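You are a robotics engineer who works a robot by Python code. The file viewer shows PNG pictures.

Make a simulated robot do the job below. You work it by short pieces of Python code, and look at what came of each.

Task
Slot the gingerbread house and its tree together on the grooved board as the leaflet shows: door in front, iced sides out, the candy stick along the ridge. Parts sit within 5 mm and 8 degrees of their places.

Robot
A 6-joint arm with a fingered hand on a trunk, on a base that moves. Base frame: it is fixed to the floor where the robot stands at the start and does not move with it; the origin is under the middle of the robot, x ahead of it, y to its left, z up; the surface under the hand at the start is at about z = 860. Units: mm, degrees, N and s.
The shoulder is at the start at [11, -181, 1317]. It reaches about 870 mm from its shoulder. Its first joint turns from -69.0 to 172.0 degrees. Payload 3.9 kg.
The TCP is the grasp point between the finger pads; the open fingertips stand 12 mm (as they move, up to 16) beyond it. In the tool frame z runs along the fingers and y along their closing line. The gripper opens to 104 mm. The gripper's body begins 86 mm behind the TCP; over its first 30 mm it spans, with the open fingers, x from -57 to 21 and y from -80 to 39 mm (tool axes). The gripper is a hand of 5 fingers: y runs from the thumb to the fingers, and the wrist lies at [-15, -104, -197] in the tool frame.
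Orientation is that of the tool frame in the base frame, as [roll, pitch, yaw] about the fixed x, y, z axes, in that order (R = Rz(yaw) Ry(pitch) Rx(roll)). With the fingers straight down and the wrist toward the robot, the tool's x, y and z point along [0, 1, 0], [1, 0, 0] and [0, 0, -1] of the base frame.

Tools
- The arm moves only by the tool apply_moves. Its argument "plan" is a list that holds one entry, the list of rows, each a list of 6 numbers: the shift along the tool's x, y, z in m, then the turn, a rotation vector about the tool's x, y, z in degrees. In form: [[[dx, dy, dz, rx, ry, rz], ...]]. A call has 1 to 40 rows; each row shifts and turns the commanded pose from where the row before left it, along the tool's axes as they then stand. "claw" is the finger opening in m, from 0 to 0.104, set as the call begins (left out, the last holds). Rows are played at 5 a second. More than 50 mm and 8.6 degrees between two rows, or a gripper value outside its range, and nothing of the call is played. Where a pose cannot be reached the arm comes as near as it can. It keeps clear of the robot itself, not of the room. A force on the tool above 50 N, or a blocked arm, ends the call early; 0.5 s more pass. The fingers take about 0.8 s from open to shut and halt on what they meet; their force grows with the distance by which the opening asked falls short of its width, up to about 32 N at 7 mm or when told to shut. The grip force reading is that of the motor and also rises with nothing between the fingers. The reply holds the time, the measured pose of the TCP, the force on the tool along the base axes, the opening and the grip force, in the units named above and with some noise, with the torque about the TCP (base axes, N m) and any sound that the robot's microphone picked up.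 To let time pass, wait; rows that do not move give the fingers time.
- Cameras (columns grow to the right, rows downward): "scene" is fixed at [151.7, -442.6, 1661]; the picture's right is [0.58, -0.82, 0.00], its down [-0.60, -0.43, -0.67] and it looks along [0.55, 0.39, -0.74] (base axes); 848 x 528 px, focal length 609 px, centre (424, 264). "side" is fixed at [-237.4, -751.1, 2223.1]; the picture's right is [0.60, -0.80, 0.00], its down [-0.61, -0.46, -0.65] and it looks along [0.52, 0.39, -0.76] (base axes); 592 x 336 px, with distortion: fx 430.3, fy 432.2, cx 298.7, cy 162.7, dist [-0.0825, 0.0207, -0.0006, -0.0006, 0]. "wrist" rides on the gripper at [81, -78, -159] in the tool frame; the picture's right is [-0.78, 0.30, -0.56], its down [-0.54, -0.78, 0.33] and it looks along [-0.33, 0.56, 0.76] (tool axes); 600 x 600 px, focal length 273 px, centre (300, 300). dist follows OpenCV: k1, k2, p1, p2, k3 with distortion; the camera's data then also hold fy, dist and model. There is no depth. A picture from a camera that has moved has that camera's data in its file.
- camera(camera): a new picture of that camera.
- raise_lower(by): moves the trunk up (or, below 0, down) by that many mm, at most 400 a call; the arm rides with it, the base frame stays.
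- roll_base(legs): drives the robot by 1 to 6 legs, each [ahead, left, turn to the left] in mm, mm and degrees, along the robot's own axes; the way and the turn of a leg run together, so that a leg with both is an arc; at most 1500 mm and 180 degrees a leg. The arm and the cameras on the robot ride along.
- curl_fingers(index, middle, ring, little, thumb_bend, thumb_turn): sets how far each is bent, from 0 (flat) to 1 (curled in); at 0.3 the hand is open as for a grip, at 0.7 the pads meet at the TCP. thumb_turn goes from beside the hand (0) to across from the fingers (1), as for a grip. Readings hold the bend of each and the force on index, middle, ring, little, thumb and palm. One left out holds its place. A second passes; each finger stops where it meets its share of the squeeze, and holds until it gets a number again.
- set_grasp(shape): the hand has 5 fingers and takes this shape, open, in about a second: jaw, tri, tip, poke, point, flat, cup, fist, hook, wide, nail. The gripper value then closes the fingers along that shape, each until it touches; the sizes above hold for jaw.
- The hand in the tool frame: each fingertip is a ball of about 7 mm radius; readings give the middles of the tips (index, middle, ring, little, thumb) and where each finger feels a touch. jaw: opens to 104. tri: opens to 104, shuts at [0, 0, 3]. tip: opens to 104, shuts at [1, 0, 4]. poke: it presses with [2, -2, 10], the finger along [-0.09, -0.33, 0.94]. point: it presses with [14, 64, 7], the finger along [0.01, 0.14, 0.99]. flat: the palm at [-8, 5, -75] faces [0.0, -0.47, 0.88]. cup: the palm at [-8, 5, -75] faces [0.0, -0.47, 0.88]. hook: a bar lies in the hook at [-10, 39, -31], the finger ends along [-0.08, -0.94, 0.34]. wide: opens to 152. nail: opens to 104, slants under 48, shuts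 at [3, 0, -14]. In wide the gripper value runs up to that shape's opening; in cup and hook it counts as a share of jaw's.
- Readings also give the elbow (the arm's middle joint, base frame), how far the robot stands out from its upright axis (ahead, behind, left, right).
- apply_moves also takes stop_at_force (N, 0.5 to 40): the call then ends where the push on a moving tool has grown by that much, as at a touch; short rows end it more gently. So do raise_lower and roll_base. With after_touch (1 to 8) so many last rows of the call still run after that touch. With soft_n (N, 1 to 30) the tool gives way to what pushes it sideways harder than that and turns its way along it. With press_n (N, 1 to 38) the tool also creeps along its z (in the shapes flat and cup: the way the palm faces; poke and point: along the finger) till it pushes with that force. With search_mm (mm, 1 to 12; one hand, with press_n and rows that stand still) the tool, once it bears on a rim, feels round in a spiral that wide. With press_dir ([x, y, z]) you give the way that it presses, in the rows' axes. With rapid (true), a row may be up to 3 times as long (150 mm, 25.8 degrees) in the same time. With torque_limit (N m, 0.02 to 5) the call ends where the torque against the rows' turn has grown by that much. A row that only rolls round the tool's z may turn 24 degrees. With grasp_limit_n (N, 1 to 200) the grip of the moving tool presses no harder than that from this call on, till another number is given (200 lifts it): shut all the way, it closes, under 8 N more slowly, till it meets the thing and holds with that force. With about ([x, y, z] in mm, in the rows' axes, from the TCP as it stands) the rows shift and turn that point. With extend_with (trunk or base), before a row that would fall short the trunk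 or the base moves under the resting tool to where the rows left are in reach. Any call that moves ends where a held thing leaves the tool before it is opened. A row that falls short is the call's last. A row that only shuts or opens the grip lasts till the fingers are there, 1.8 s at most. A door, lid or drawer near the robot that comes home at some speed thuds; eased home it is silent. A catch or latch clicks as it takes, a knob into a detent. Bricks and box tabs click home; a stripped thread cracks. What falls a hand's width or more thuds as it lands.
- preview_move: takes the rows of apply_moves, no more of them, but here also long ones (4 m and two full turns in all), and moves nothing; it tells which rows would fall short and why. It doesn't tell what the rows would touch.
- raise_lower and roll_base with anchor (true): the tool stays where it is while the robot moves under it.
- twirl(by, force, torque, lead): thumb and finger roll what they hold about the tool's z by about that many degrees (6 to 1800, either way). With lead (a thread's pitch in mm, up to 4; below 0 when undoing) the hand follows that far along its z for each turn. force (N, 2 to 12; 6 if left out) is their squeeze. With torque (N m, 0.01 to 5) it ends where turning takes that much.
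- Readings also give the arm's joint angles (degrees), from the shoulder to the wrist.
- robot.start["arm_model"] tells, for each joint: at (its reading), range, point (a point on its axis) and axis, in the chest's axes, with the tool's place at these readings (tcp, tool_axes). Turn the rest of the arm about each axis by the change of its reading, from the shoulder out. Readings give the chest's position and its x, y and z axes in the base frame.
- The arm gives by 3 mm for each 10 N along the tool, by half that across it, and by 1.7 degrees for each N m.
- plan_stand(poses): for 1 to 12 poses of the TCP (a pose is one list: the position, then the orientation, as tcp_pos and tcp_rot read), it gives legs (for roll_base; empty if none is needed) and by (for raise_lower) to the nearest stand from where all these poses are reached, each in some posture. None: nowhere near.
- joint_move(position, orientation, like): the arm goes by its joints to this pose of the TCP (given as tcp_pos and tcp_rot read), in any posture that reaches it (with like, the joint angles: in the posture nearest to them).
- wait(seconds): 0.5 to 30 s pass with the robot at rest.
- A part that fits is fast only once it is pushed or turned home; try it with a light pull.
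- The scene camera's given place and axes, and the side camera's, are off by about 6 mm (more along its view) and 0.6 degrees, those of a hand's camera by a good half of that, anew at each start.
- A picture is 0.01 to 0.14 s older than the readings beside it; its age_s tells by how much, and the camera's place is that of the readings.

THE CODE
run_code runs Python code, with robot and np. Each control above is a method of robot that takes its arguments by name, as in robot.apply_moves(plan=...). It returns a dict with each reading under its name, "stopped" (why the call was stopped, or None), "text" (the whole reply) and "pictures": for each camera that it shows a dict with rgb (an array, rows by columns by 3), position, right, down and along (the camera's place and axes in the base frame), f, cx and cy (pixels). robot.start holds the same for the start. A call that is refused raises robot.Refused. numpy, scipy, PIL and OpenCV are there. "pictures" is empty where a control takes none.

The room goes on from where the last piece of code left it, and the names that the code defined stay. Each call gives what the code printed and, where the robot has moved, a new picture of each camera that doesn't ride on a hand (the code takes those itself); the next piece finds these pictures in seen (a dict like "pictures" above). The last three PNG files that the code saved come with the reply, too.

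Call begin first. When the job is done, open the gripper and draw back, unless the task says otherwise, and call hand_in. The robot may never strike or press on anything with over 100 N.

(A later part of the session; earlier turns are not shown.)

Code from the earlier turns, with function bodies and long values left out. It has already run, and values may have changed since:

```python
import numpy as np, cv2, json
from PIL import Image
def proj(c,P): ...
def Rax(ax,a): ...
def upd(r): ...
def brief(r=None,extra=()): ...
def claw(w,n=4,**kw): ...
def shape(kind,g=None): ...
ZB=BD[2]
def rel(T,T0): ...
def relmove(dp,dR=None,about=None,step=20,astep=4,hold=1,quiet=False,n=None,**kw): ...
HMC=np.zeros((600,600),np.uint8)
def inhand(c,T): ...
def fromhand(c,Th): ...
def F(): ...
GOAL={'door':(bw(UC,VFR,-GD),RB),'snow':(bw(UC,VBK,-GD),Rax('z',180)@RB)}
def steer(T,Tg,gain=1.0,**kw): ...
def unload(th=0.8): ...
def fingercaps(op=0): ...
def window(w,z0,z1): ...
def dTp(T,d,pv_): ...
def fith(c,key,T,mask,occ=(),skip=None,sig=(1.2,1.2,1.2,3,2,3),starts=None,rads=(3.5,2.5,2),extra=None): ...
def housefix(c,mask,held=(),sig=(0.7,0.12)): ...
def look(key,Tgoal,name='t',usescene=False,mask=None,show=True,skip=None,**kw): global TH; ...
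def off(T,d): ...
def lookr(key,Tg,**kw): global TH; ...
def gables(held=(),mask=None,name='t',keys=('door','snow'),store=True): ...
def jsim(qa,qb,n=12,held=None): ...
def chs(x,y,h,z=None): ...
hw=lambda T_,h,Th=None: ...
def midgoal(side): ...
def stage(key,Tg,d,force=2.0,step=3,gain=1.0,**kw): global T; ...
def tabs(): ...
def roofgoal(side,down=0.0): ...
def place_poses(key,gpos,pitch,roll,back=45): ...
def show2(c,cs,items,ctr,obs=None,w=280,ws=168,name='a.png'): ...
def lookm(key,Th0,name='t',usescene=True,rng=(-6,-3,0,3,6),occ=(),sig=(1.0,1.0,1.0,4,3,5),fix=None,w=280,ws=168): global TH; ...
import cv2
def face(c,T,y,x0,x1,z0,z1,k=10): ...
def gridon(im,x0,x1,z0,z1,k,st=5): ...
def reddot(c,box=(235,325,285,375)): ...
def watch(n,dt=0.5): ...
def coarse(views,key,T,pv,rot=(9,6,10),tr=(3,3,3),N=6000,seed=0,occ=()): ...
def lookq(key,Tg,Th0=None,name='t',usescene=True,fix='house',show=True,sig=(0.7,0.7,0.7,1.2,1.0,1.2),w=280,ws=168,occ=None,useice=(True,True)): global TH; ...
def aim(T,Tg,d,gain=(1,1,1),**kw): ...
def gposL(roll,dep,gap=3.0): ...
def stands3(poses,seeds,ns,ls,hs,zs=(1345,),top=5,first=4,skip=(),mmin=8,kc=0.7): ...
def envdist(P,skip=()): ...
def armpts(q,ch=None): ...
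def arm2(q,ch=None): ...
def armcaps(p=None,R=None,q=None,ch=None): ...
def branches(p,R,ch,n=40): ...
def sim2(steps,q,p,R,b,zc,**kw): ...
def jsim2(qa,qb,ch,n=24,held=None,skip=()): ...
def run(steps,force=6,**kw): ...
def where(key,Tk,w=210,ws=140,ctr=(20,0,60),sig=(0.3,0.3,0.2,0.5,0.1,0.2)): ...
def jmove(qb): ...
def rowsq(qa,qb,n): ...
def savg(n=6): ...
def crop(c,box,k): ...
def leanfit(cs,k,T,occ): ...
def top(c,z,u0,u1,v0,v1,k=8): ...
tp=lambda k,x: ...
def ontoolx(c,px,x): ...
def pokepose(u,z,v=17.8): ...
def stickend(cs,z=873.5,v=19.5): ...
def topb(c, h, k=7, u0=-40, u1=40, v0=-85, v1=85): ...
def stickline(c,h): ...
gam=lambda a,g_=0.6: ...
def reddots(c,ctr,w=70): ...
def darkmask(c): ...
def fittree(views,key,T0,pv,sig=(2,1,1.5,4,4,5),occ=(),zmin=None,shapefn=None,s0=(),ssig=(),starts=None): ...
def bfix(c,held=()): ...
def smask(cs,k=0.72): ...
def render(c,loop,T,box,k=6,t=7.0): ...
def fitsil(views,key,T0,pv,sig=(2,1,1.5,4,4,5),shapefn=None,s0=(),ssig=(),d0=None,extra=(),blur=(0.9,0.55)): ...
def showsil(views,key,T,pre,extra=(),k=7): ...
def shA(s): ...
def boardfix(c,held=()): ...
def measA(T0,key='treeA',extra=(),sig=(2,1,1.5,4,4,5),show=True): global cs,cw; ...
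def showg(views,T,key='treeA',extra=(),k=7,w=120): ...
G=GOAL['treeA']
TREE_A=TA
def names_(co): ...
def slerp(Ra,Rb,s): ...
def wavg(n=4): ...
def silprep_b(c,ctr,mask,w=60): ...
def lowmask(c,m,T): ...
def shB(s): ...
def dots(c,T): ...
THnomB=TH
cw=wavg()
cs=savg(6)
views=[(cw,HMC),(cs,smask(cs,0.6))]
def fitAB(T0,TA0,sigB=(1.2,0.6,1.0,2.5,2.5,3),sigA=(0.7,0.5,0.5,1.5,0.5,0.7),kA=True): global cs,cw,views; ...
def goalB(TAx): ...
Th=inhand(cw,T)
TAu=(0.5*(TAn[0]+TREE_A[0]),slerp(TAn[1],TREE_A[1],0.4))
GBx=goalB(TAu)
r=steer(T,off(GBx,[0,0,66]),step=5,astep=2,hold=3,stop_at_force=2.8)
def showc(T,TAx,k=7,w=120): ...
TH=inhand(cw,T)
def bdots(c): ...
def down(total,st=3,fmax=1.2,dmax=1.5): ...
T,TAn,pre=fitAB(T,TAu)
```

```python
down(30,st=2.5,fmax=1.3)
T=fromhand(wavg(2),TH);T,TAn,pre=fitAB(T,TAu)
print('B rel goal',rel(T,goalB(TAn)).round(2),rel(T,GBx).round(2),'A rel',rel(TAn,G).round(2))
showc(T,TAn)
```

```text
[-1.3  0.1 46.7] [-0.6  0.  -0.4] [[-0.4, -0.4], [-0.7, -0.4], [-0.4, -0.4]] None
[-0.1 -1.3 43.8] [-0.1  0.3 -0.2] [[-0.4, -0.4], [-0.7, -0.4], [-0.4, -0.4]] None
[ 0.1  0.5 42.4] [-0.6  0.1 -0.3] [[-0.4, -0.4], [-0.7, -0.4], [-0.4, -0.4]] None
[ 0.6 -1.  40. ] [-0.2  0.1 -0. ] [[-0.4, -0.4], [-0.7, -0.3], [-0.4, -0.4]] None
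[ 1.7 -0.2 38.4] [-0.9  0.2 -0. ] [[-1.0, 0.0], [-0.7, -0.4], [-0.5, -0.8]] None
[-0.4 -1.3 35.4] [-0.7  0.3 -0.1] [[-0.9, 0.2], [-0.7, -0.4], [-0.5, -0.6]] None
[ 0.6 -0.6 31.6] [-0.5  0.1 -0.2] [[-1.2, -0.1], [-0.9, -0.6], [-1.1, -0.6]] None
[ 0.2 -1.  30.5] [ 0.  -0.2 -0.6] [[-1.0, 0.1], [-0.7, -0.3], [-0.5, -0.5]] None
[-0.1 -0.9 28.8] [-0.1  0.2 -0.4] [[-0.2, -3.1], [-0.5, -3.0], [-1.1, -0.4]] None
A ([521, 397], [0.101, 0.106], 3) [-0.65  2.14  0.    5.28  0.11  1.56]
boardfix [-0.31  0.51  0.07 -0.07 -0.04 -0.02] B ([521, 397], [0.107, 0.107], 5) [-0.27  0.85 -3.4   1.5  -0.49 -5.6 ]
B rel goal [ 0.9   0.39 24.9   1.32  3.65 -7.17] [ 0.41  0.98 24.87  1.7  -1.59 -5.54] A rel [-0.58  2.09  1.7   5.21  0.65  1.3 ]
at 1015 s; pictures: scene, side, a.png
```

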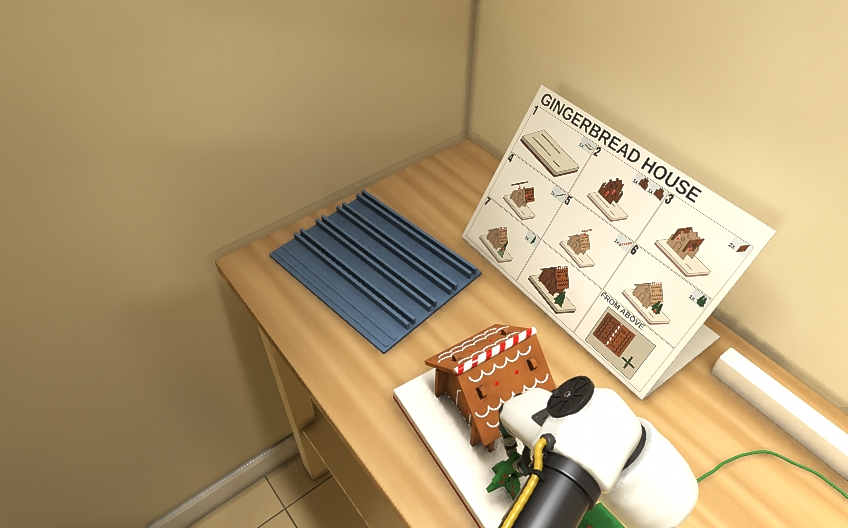

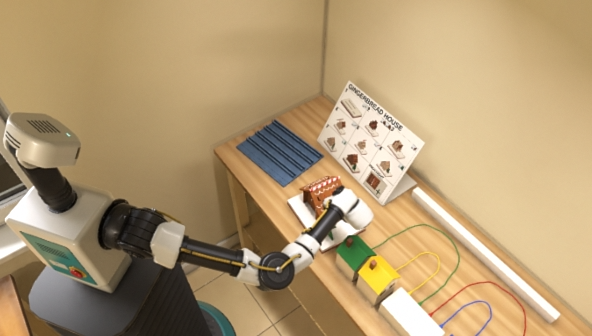

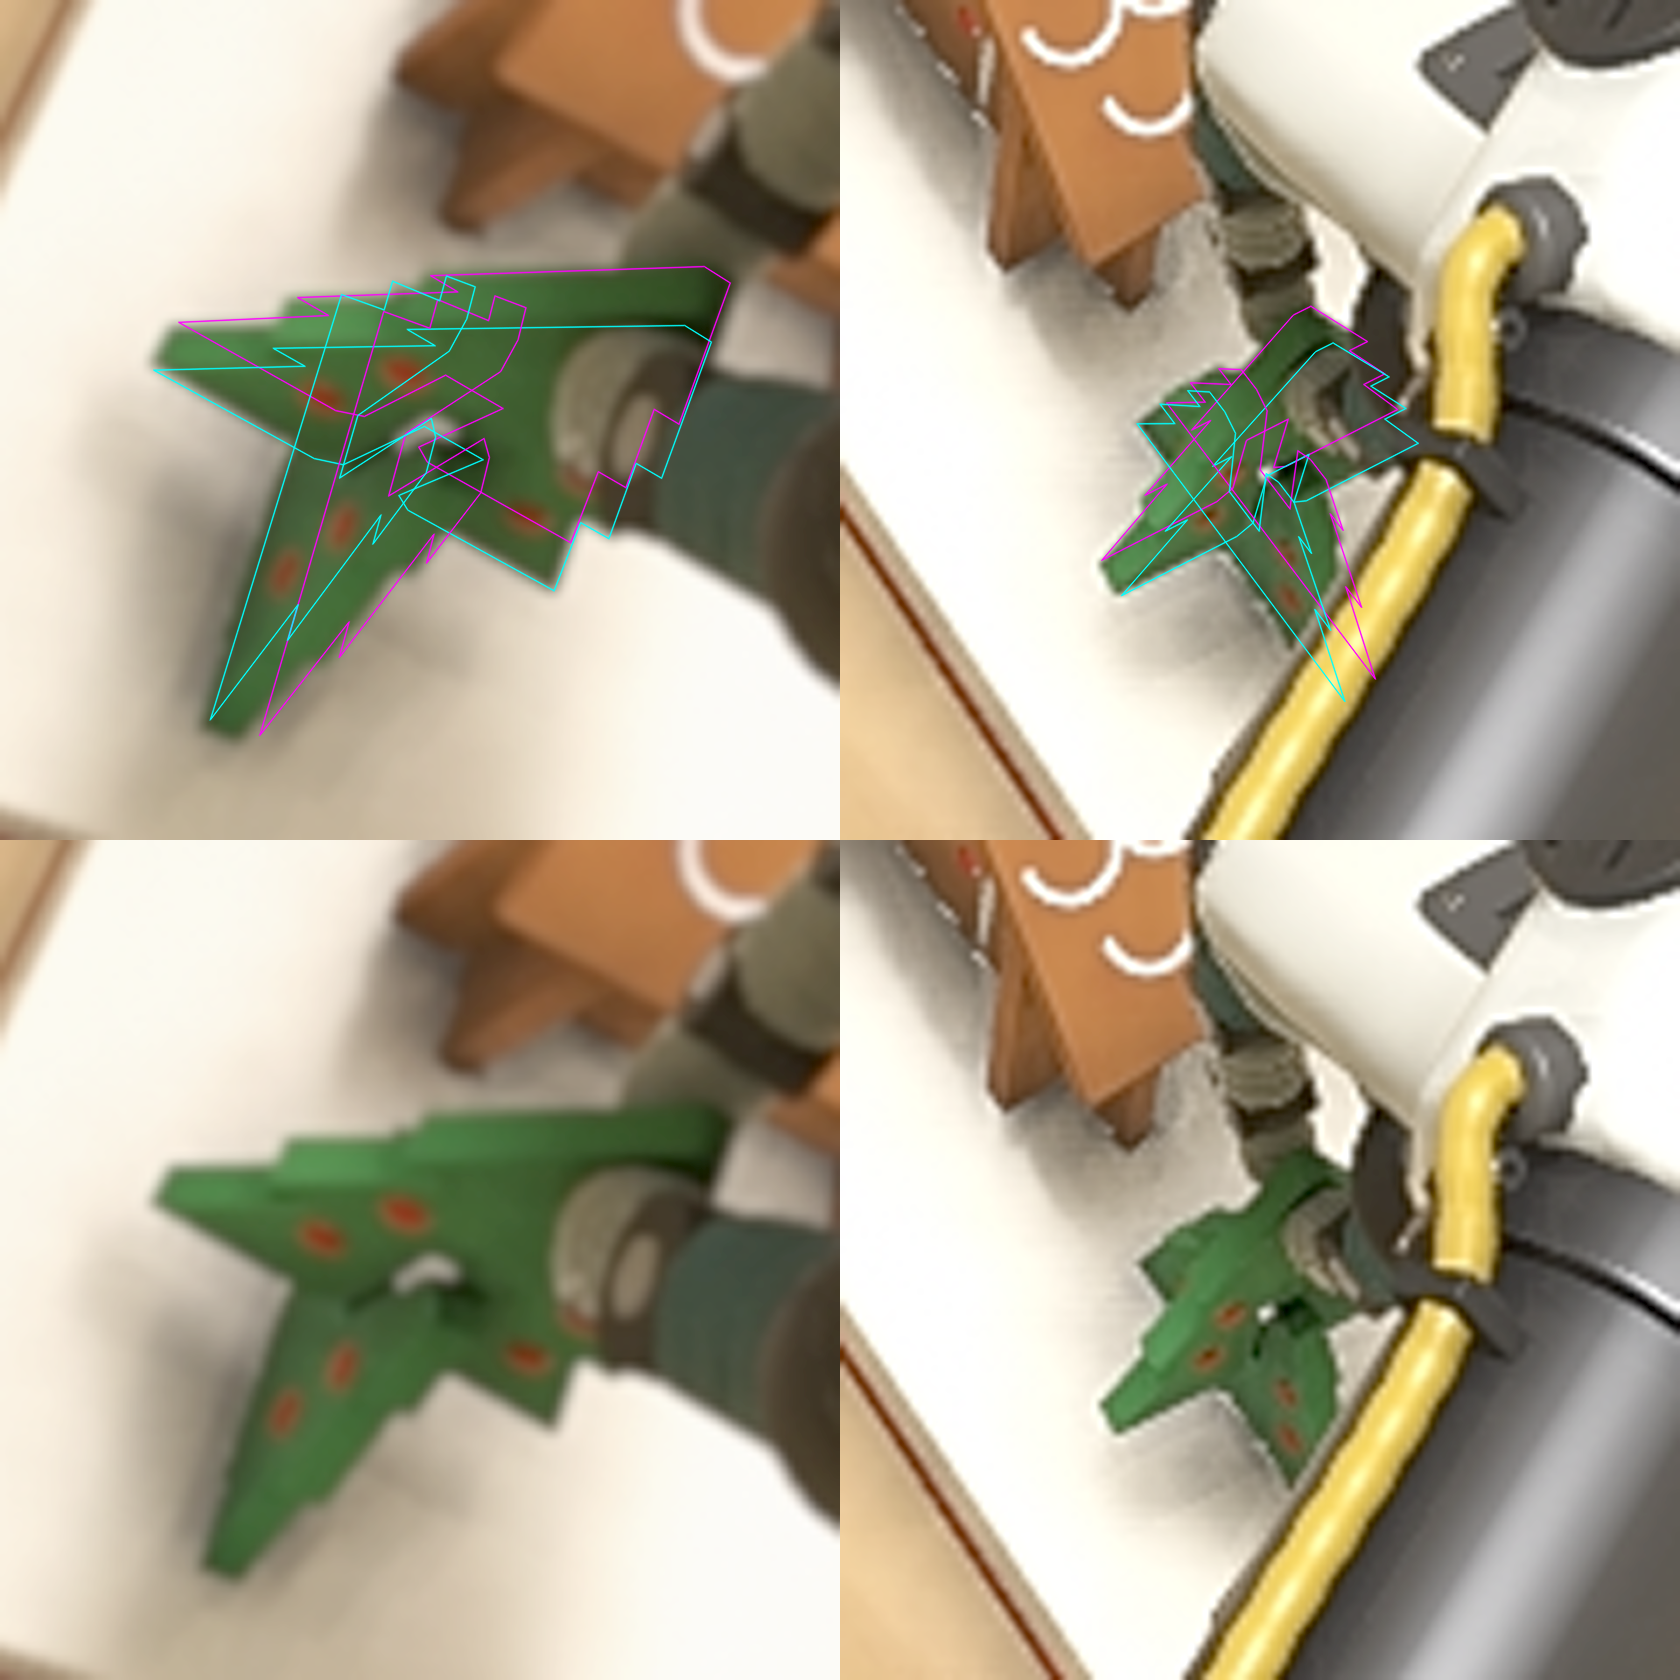

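```python
r=upd(robot.wait(seconds=1));brief(r);print(r['fingertips'],r.get('touch'),r['mean force']);print(bdots(wavg(3)))
T0_=fromhand(wavg(3),TH)
T,TAn,pre=fitAB(T0_,TAu,sigB=(0.7,0.5,0.4,2.5,2.5,5),sigA=(0.7,0.5,0.3,2,0.3,0.7))
print('B rel goal',rel(T,goalB(TAn)).round(2),rel(T,GBx).round(2),'A rel',rel(TAn,G).round(2))
showc(T,TAn)
```

```text
t 1016.4 pos [472.7, -354.4, 984.8] rot [174.1, 0.4, 153.3] F [0.4, 1.2, 0.2] M [-0.03, 0.0, -0.01] w 0.7 g 7.1 ff [7.5, 0.0, 0.0, 0.0, 7.3, 0.1] stop None
[[1.5, 7.1, 4.0], [-8.6, -2.1, -58.1], [-25.0, -3.8, -65.7], [-36.8, -6.0, -69.8], [0.5, -9.7, 3.0]] [[2.1, 2.9, 4.2], None, None, None, [0.9, -4.2, 2.5]] [0.02, -0.05, -0.35]
[[-0.1, -4.0], [-0.0, -3.1], [-0.8, -1.5]]
A ([492, 407], [0.103, 0.105], 4) [-0.87  2.    0.02  5.01 -0.2   1.25]
boardfix [-0.31  0.52  0.07 -0.07 -0.04 -0.02] B ([492, 407], [0.106, 0.1], 5) [-0.06  1.28 -4.18  2.42 -0.21 -4.54]
B rel goal [ 0.83  1.46 24.2   2.6   3.67 -5.84] [ 0.37  2.41 24.18  2.61 -1.32 -4.47] A rel [-0.73  1.91  1.71  4.94  0.34  1.  ]
at 1016 s; pictures: scene, side, a.png
```

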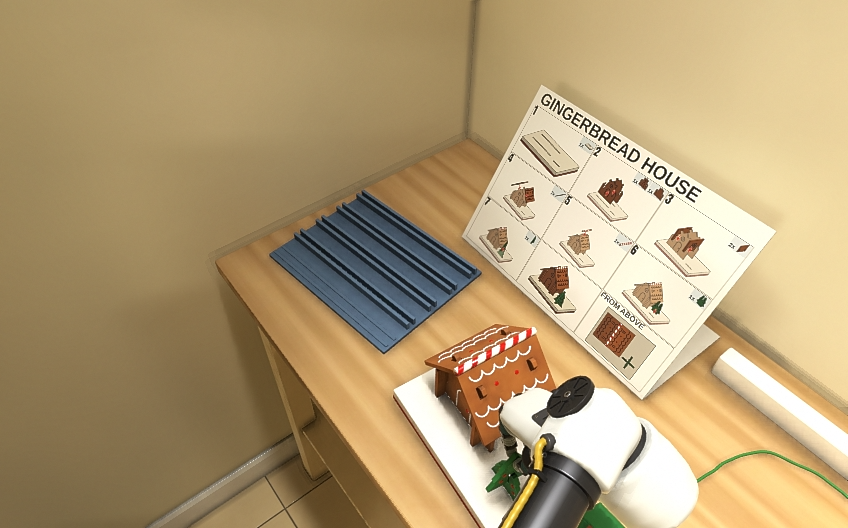

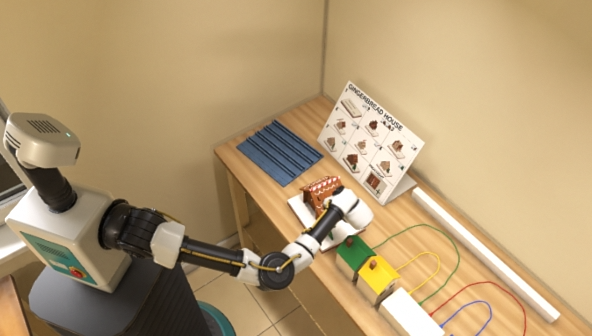

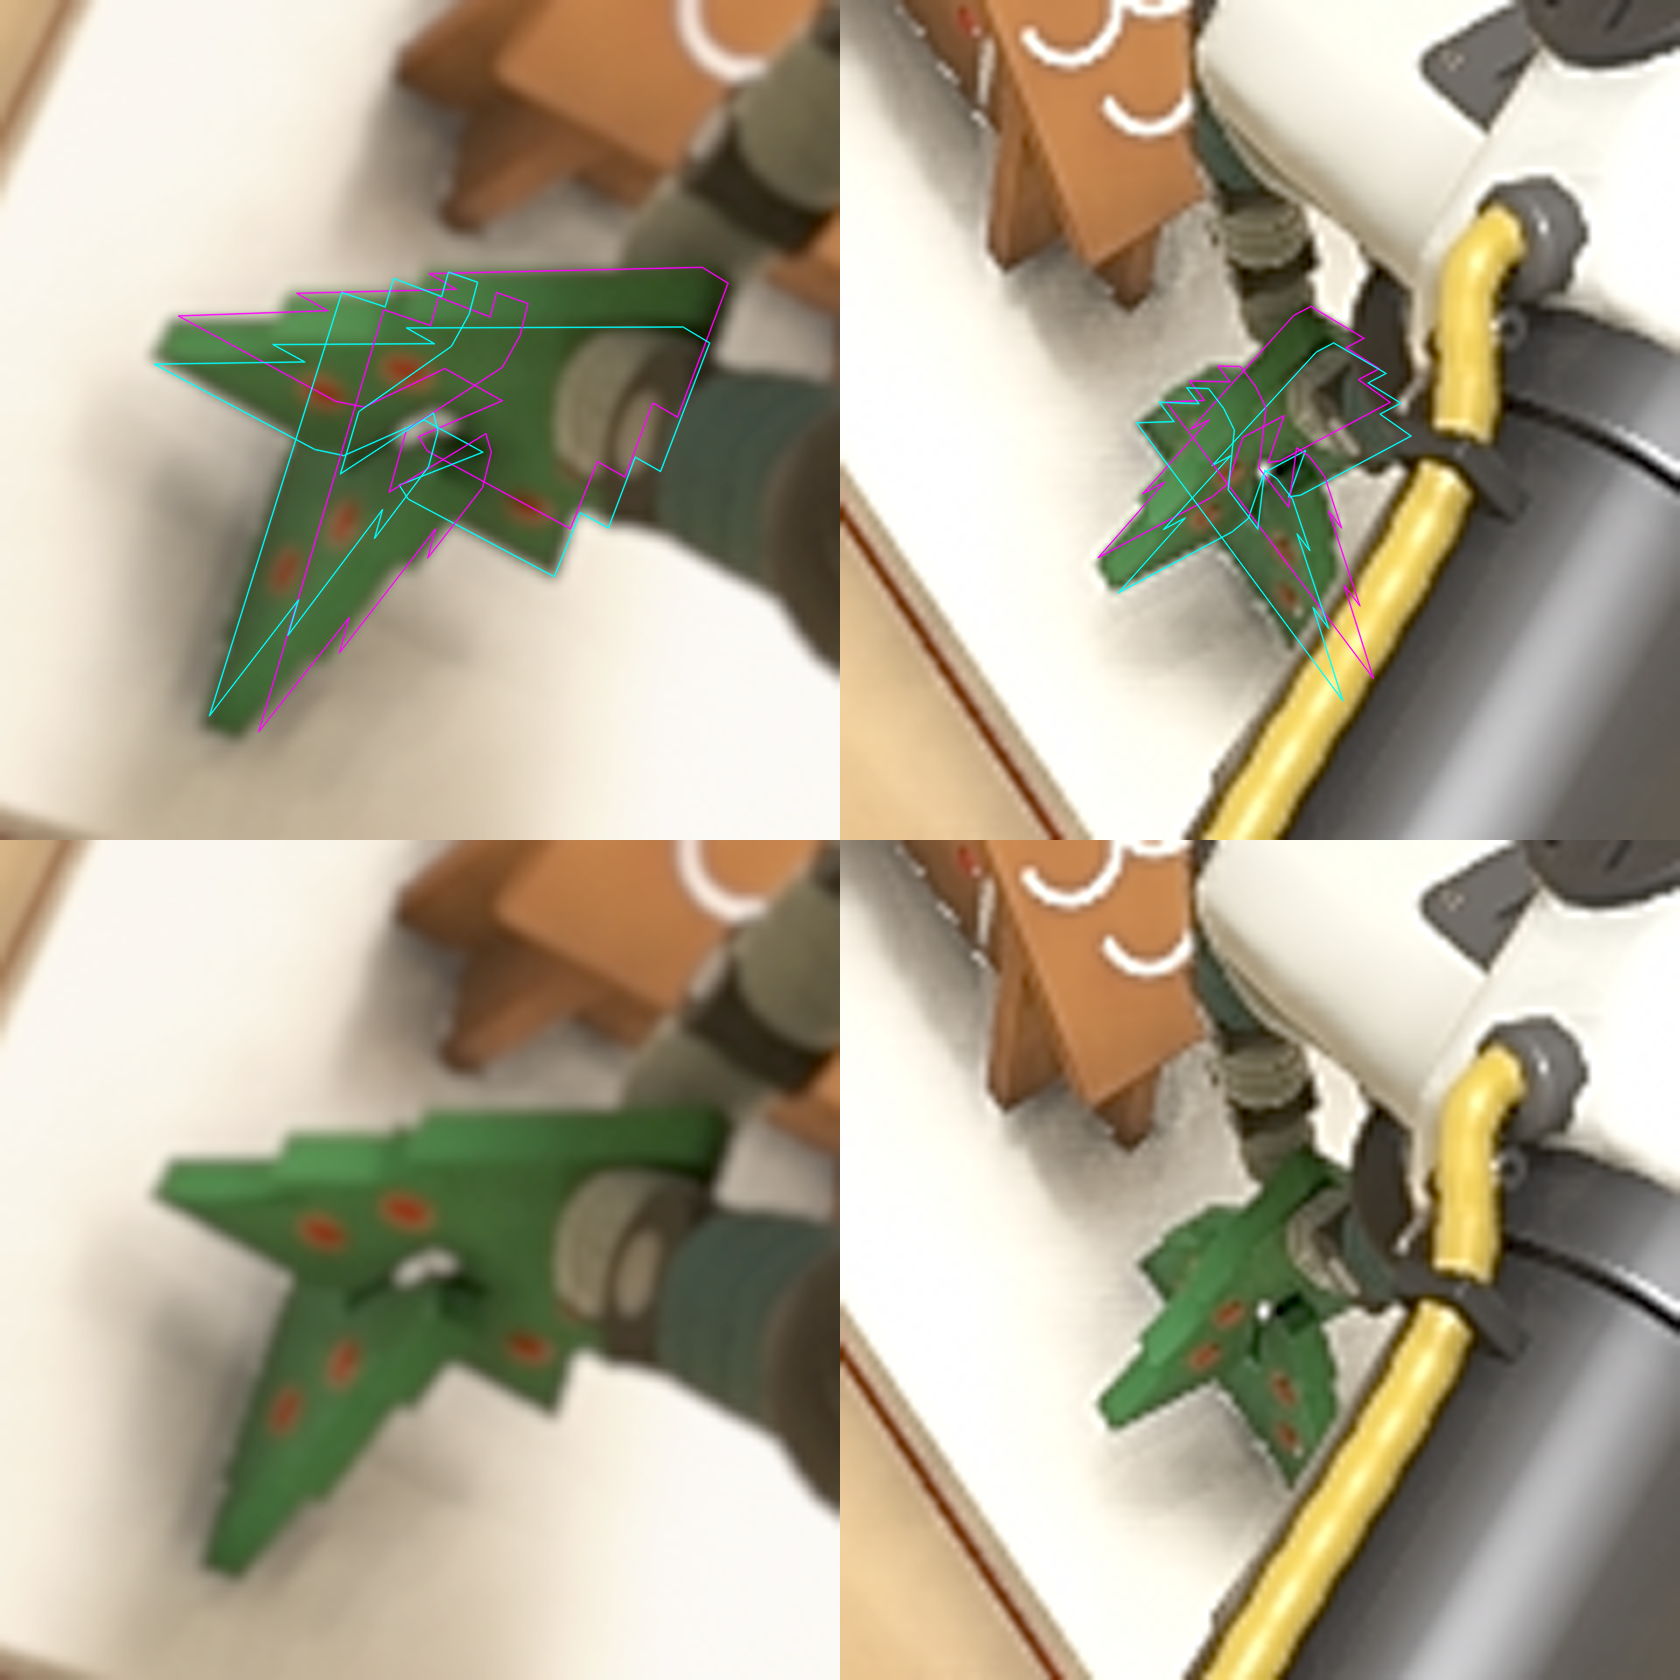

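```python
dR=GBx[1]@Rax('z',3.0)@Rax('x',-1.5)@GBx[1].T
r=relmove([0,0,0],dR,n=3,hold=3,stop_at_force=2.7)
TH=inhand(wavg(3),off(GBx,[0,0,28.3]))
down(15,st=2.5,fmax=1.3,dmax=4)
cw=wavg(4);cs=savg(6);views=[(cw,HMC),(cs,smask(cs,0.55))];T=fromhand(cw,TH)
showc(T,TAu)
```

```text
t 1017.8 pos [473.0, -354.4, 982.8] rot [175.9, 0.4, 156.5] F [0.2, 0.2, -0.1] M [-0.01, -0.03, -0.02] w 2.3 g 7.3 ff [7.0, 0.0, 0.0, 0.1, 6.9, 0.0] stop None
[ 1.  -0.  26.4] [-0.1 -0.  -0. ] [[0.6, -2.7], [0.2, -2.5], [0.1, -2.4]] None
[-0.2 -1.1 24.1] [-0.1 -0.1 -0.1] [[0.8, -1.5], [0.5, -1.3], [0.8, -1.3]] None
[ 0.5 -1.  19.7] [-0.1  0.2 -0. ] [[0.6, -1.8], [0.2, -1.7], [0.9, -1.3]] None
[ 0.8 -1.1 18.7] [-0.6  0.2  0. ] [[0.9, -1.8], [0.6, -1.5], [1.2, -1.3]] None
[ 1.  -1.1 17. ] [-0.4  0.1 -0.4] [[0.7, -1.8], [0.2, -1.6], [1.4, -1.1]] None
[ 1.3 -0.8 13.8] [ 0.2  0.1 -0.2] [[0.3, -1.7], [0.2, -1.6], [1.7, -0.8]] None
at 1027 s; pictures: scene, side, a.png
```

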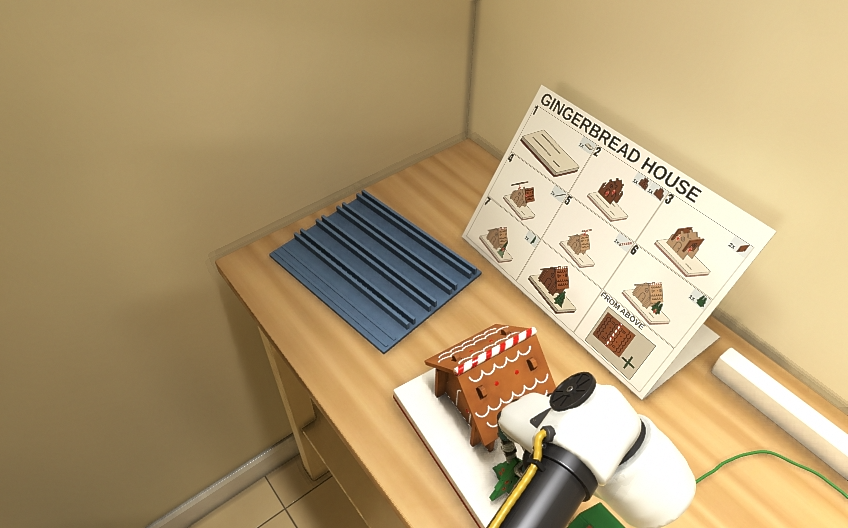

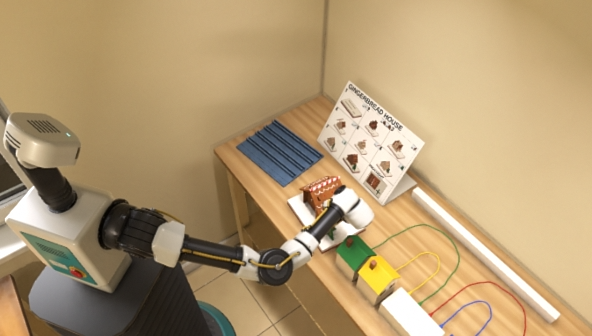

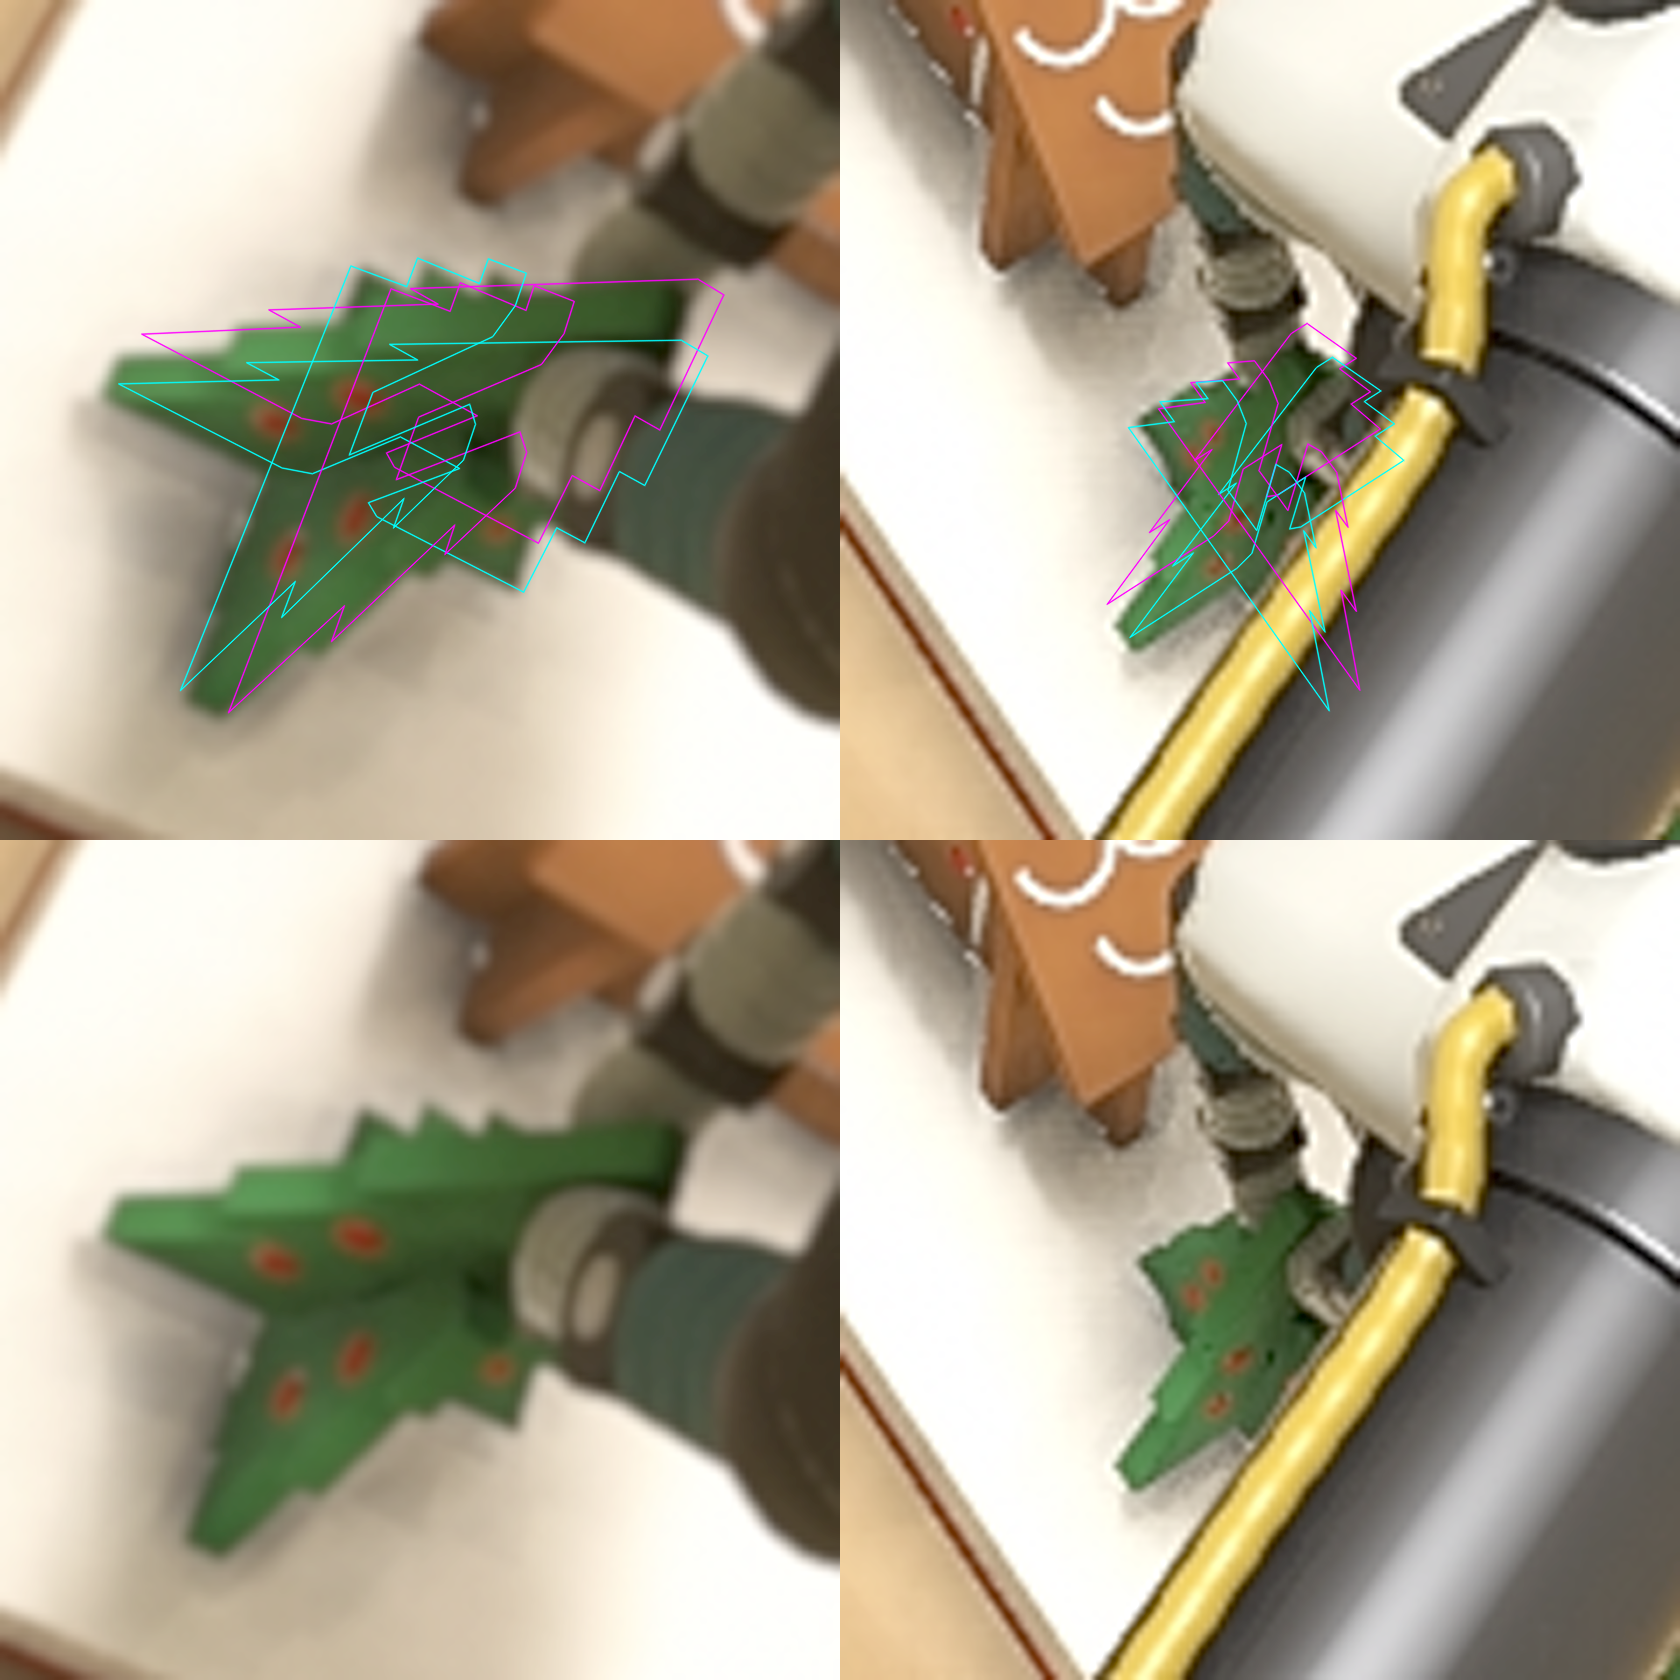

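```python
down(16.5,st=1.5,fmax=1.4,dmax=4)
r=upd(robot.wait(seconds=0.5));brief(r);print(r['fingertips'],r.get('touch'),r['mean force'])
cw=wavg(4);cs=savg(6);views=[(cw,HMC),(cs,smask(cs,0.55))];T=fromhand(cw,TH)
showc(GBx,TAu)
```

```text
[ 0.1 -1.5 13.1] [0.  0.1 0.3] [[1.3, -1.6], [0.9, -1.6], [2.6, -0.9]] None
[ 0.1 -0.5 11.2] [-0.6  0.2  0.4] [[0.9, -1.8], [0.5, -1.6], [2.4, -0.6]] None
[-0.4 -2.5  9.7] [0.  0.3 0.1] [[1.1, -2.2], [0.5, -1.9], [-15.5, -3.4]] None
[ 1.5 -1.4  7.8] [ 0.1 -0.1 -0. ] [[0.8, -2.3], [0.3, -1.9], [-14.8, -4.0]] None
[ 1.1 -0.8  6.4] [ 0.2  0.6 -0. ] [[0.6, -2.1], [0.5, -1.7], [-14.4, -4.2]] None
[ 0.8 -0.1  5.5] [0.3 0.  0.1] [[1.1, -2.4], [0.5, -1.9], [-13.7, -4.4]] None
[ 1.  -1.   3.4] [-0.1  0.3  0.3] [[1.0, -2.7], [0.5, -2.4], [-12.1, -5.4]] None
[ 1.2 -0.9  2.3] [0.1 0.1 0.2] [[0.6, -2.5], [0.5, -2.0], [-12.0, -5.0]] None
[ 1.4 -0.9  0.9] [0.3 0.8 2.2] [[1.0, -2.7], [0.7, -2.5], [-11.1, -5.8]] stopped in row 4: the force on the tool changed by as much as was asked; the commanded pose now lies on the row's line, as far along as the tool got
t 1038.7 pos [473.8, -355.7, 956.1] rot [175.9, 0.4, 156.5] F [0.7, 1.8, 0.7] M [0.03, -0.05, -0.01] w 2.4 g 6.9 ff [7.8, 0.0, 0.1, 0.1, 6.9, 0.1] stop None
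[[1.5, 7.1, 4.0], [-8.6, -2.1, -58.1], [-25.0, -3.8, -65.7], [-36.8, -6.0, -69.8], [0.0, -10.4, 2.0]] [[0.8, 3.4, 4.8], None, None, None, [-0.1, -4.3, 3.6]] [0.54, 0.36, 0.45]
at 1039 s; pictures: scene, side, a.png
```

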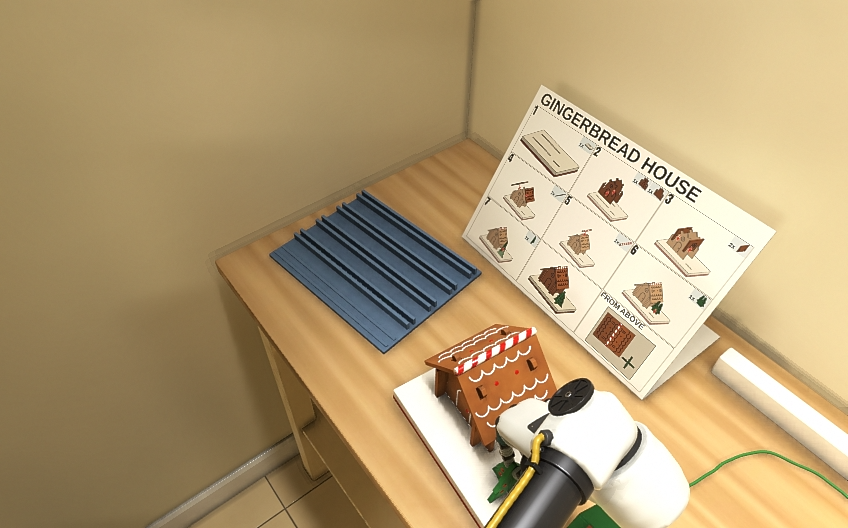

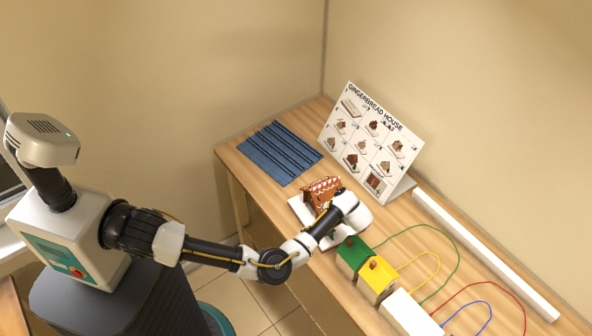

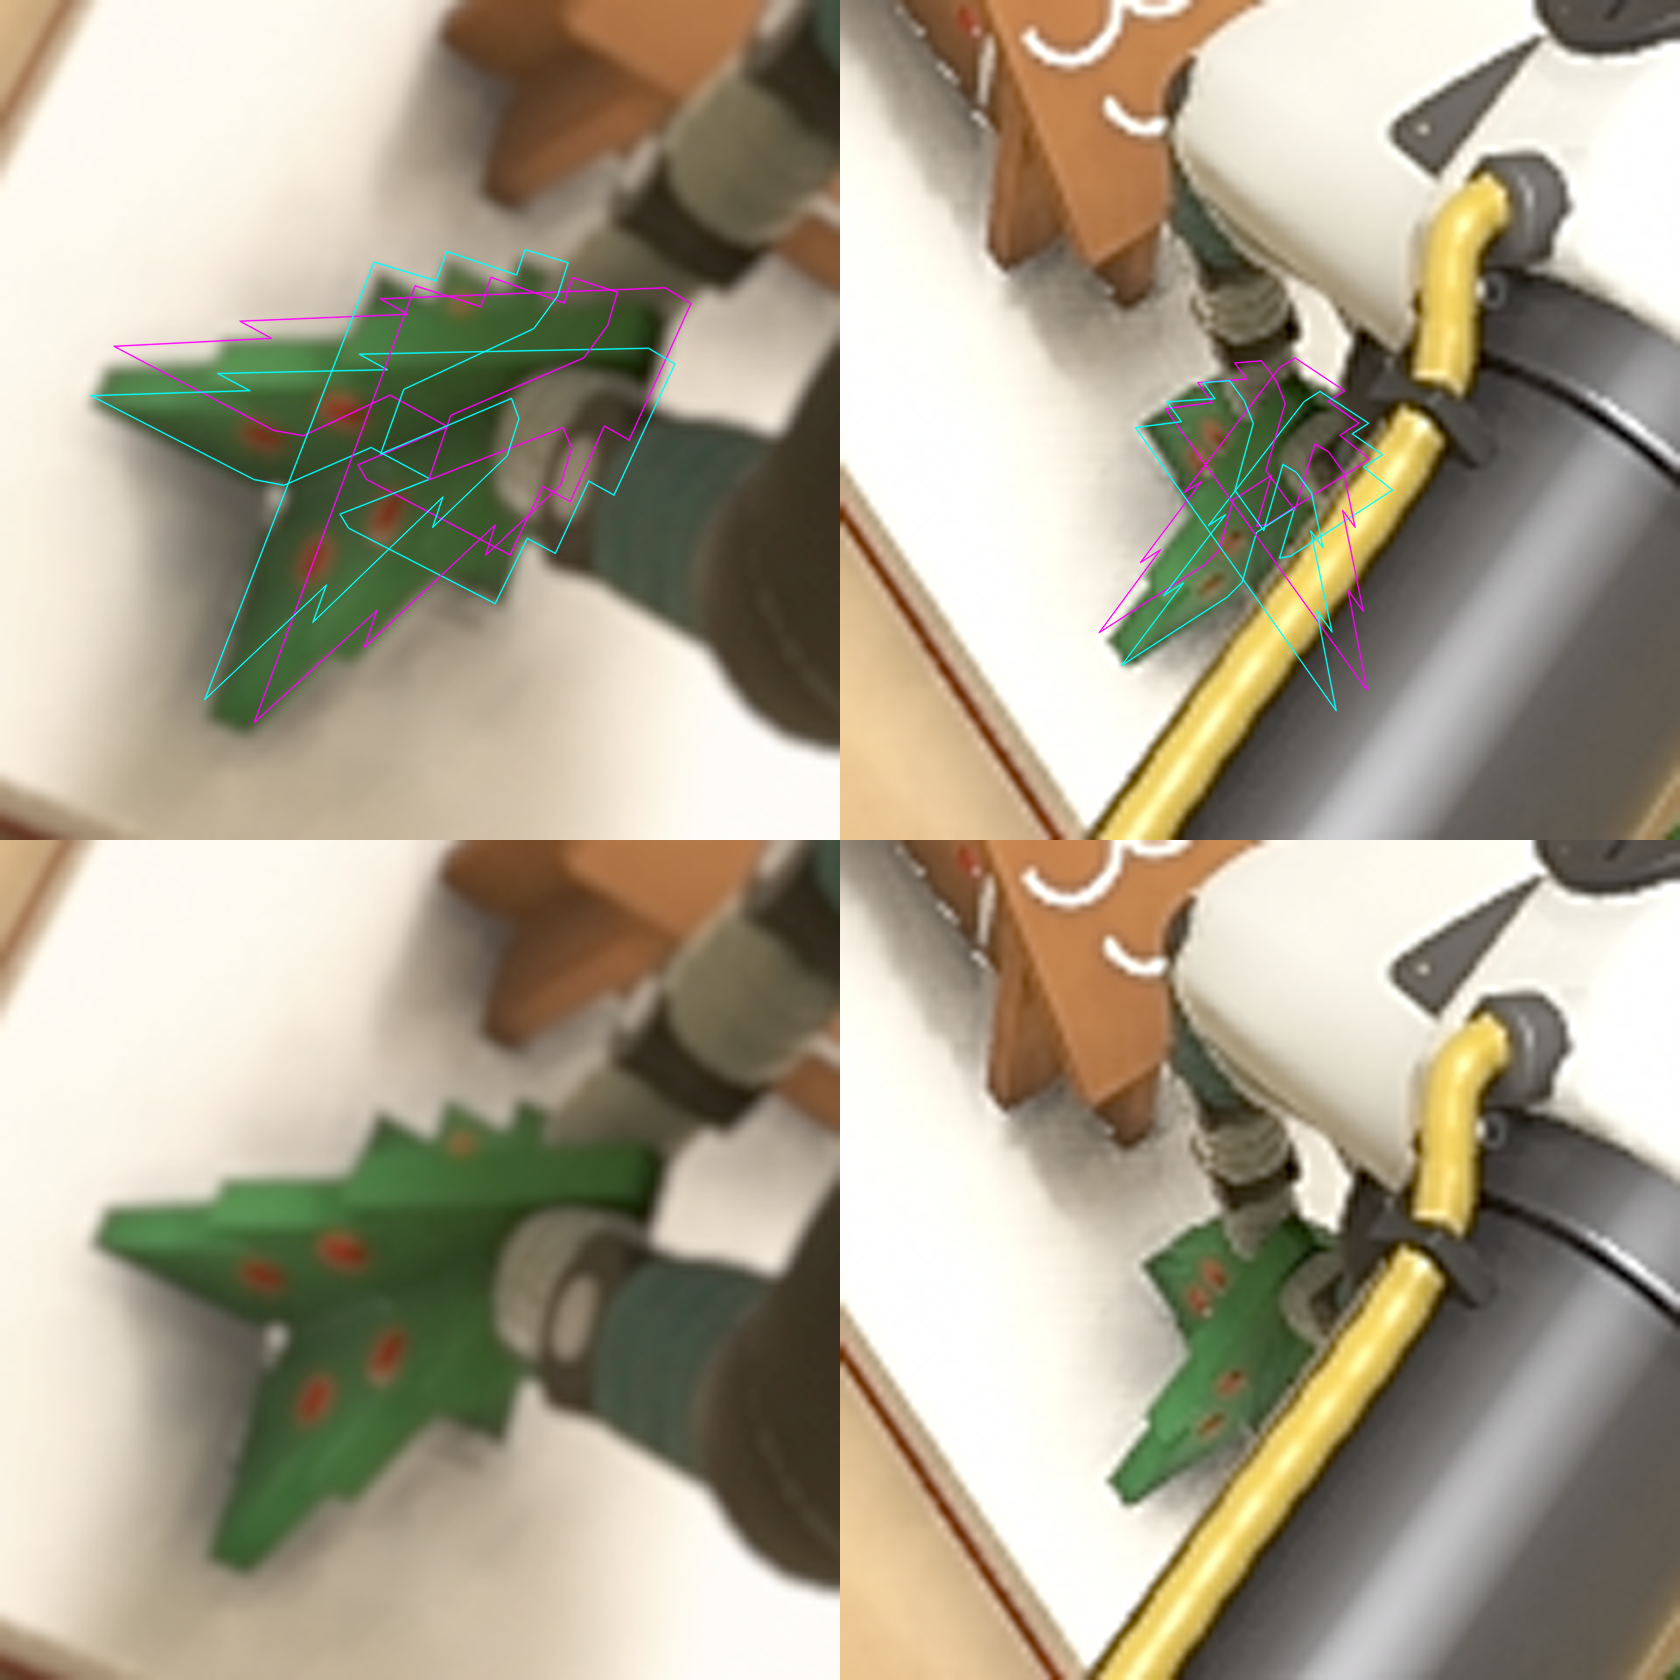

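```python
unload()
r=claw(0,3,grasp_limit_n=4);brief(r)
r=claw(12,4);brief(r)
r=claw(22,5);brief(r);print(F())
r=relmove([0,0,25],step=4,hold=2,stop_at_force=2.8)
r=relmove([0,0,35],step=10,hold=2,stop_at_force=2.8)
c=wavg(4);cw,dd=boardfix(c,[('treeAv',TAu),('treeB',GBx)]);cs=savg(6);views=[(cw,HMC),(cs,smask(cs,0.55))]
showc(GOAL['treeB'],G)
```

```text
unloaded [0.24 0.55 0.34]
t 1040.3 pos [473.8, -355.8, 956.3] rot [175.9, 0.4, 156.5] F [0.3, -0.4, 1.0] M [-0.02, 0.0, 0.0] w 1.0 g 4.5 ff [5.4, 0.0, 0.1, 0.0, 4.3, 0.0] stop None
t 1042.3 pos [473.7, -355.9, 955.9] rot [175.9, 0.4, 156.5] F [0.4, -0.5, -0.1] M [-0.01, -0.02, -0.02] w 12.2 g 0.0 ff [0.0, 0.0, 0.0, 0.0, 0.0, 0.0] stop None
t 1043.6 pos [473.7, -355.9, 956.0] rot [175.9, 0.4, 156.5] F [-0.6, 0.9, 0.5] M [0.03, -0.03, 0.01] w 20.7 g 0.0 ff [0.0, 0.1, 0.1, 0.0, 0.0, 0.1] stop None
[ 0.23 -0.2  -0.01]
t 1046.2 pos [474.0, -354.2, 981.5] rot [175.9, 0.4, 156.5] F [0.8, 0.0, -0.3] M [-0.03, 0.01, 0.0] w 20.7 g 0.1 ff [0.1, 0.0, 0.0, 0.0, 0.1, 0.1] stop None
t 1048.2 pos [471.7, -355.2, 1018.3] rot [175.9, 0.4, 156.5] F [-0.1, 0.3, -0.1] M [-0.02, -0.02, 0.0] w 20.7 g 0.0 ff [0.0, 0.0, 0.0, 0.0, 0.1, 0.1] stop None
at 1048 s; pictures: scene, side, a.png
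```

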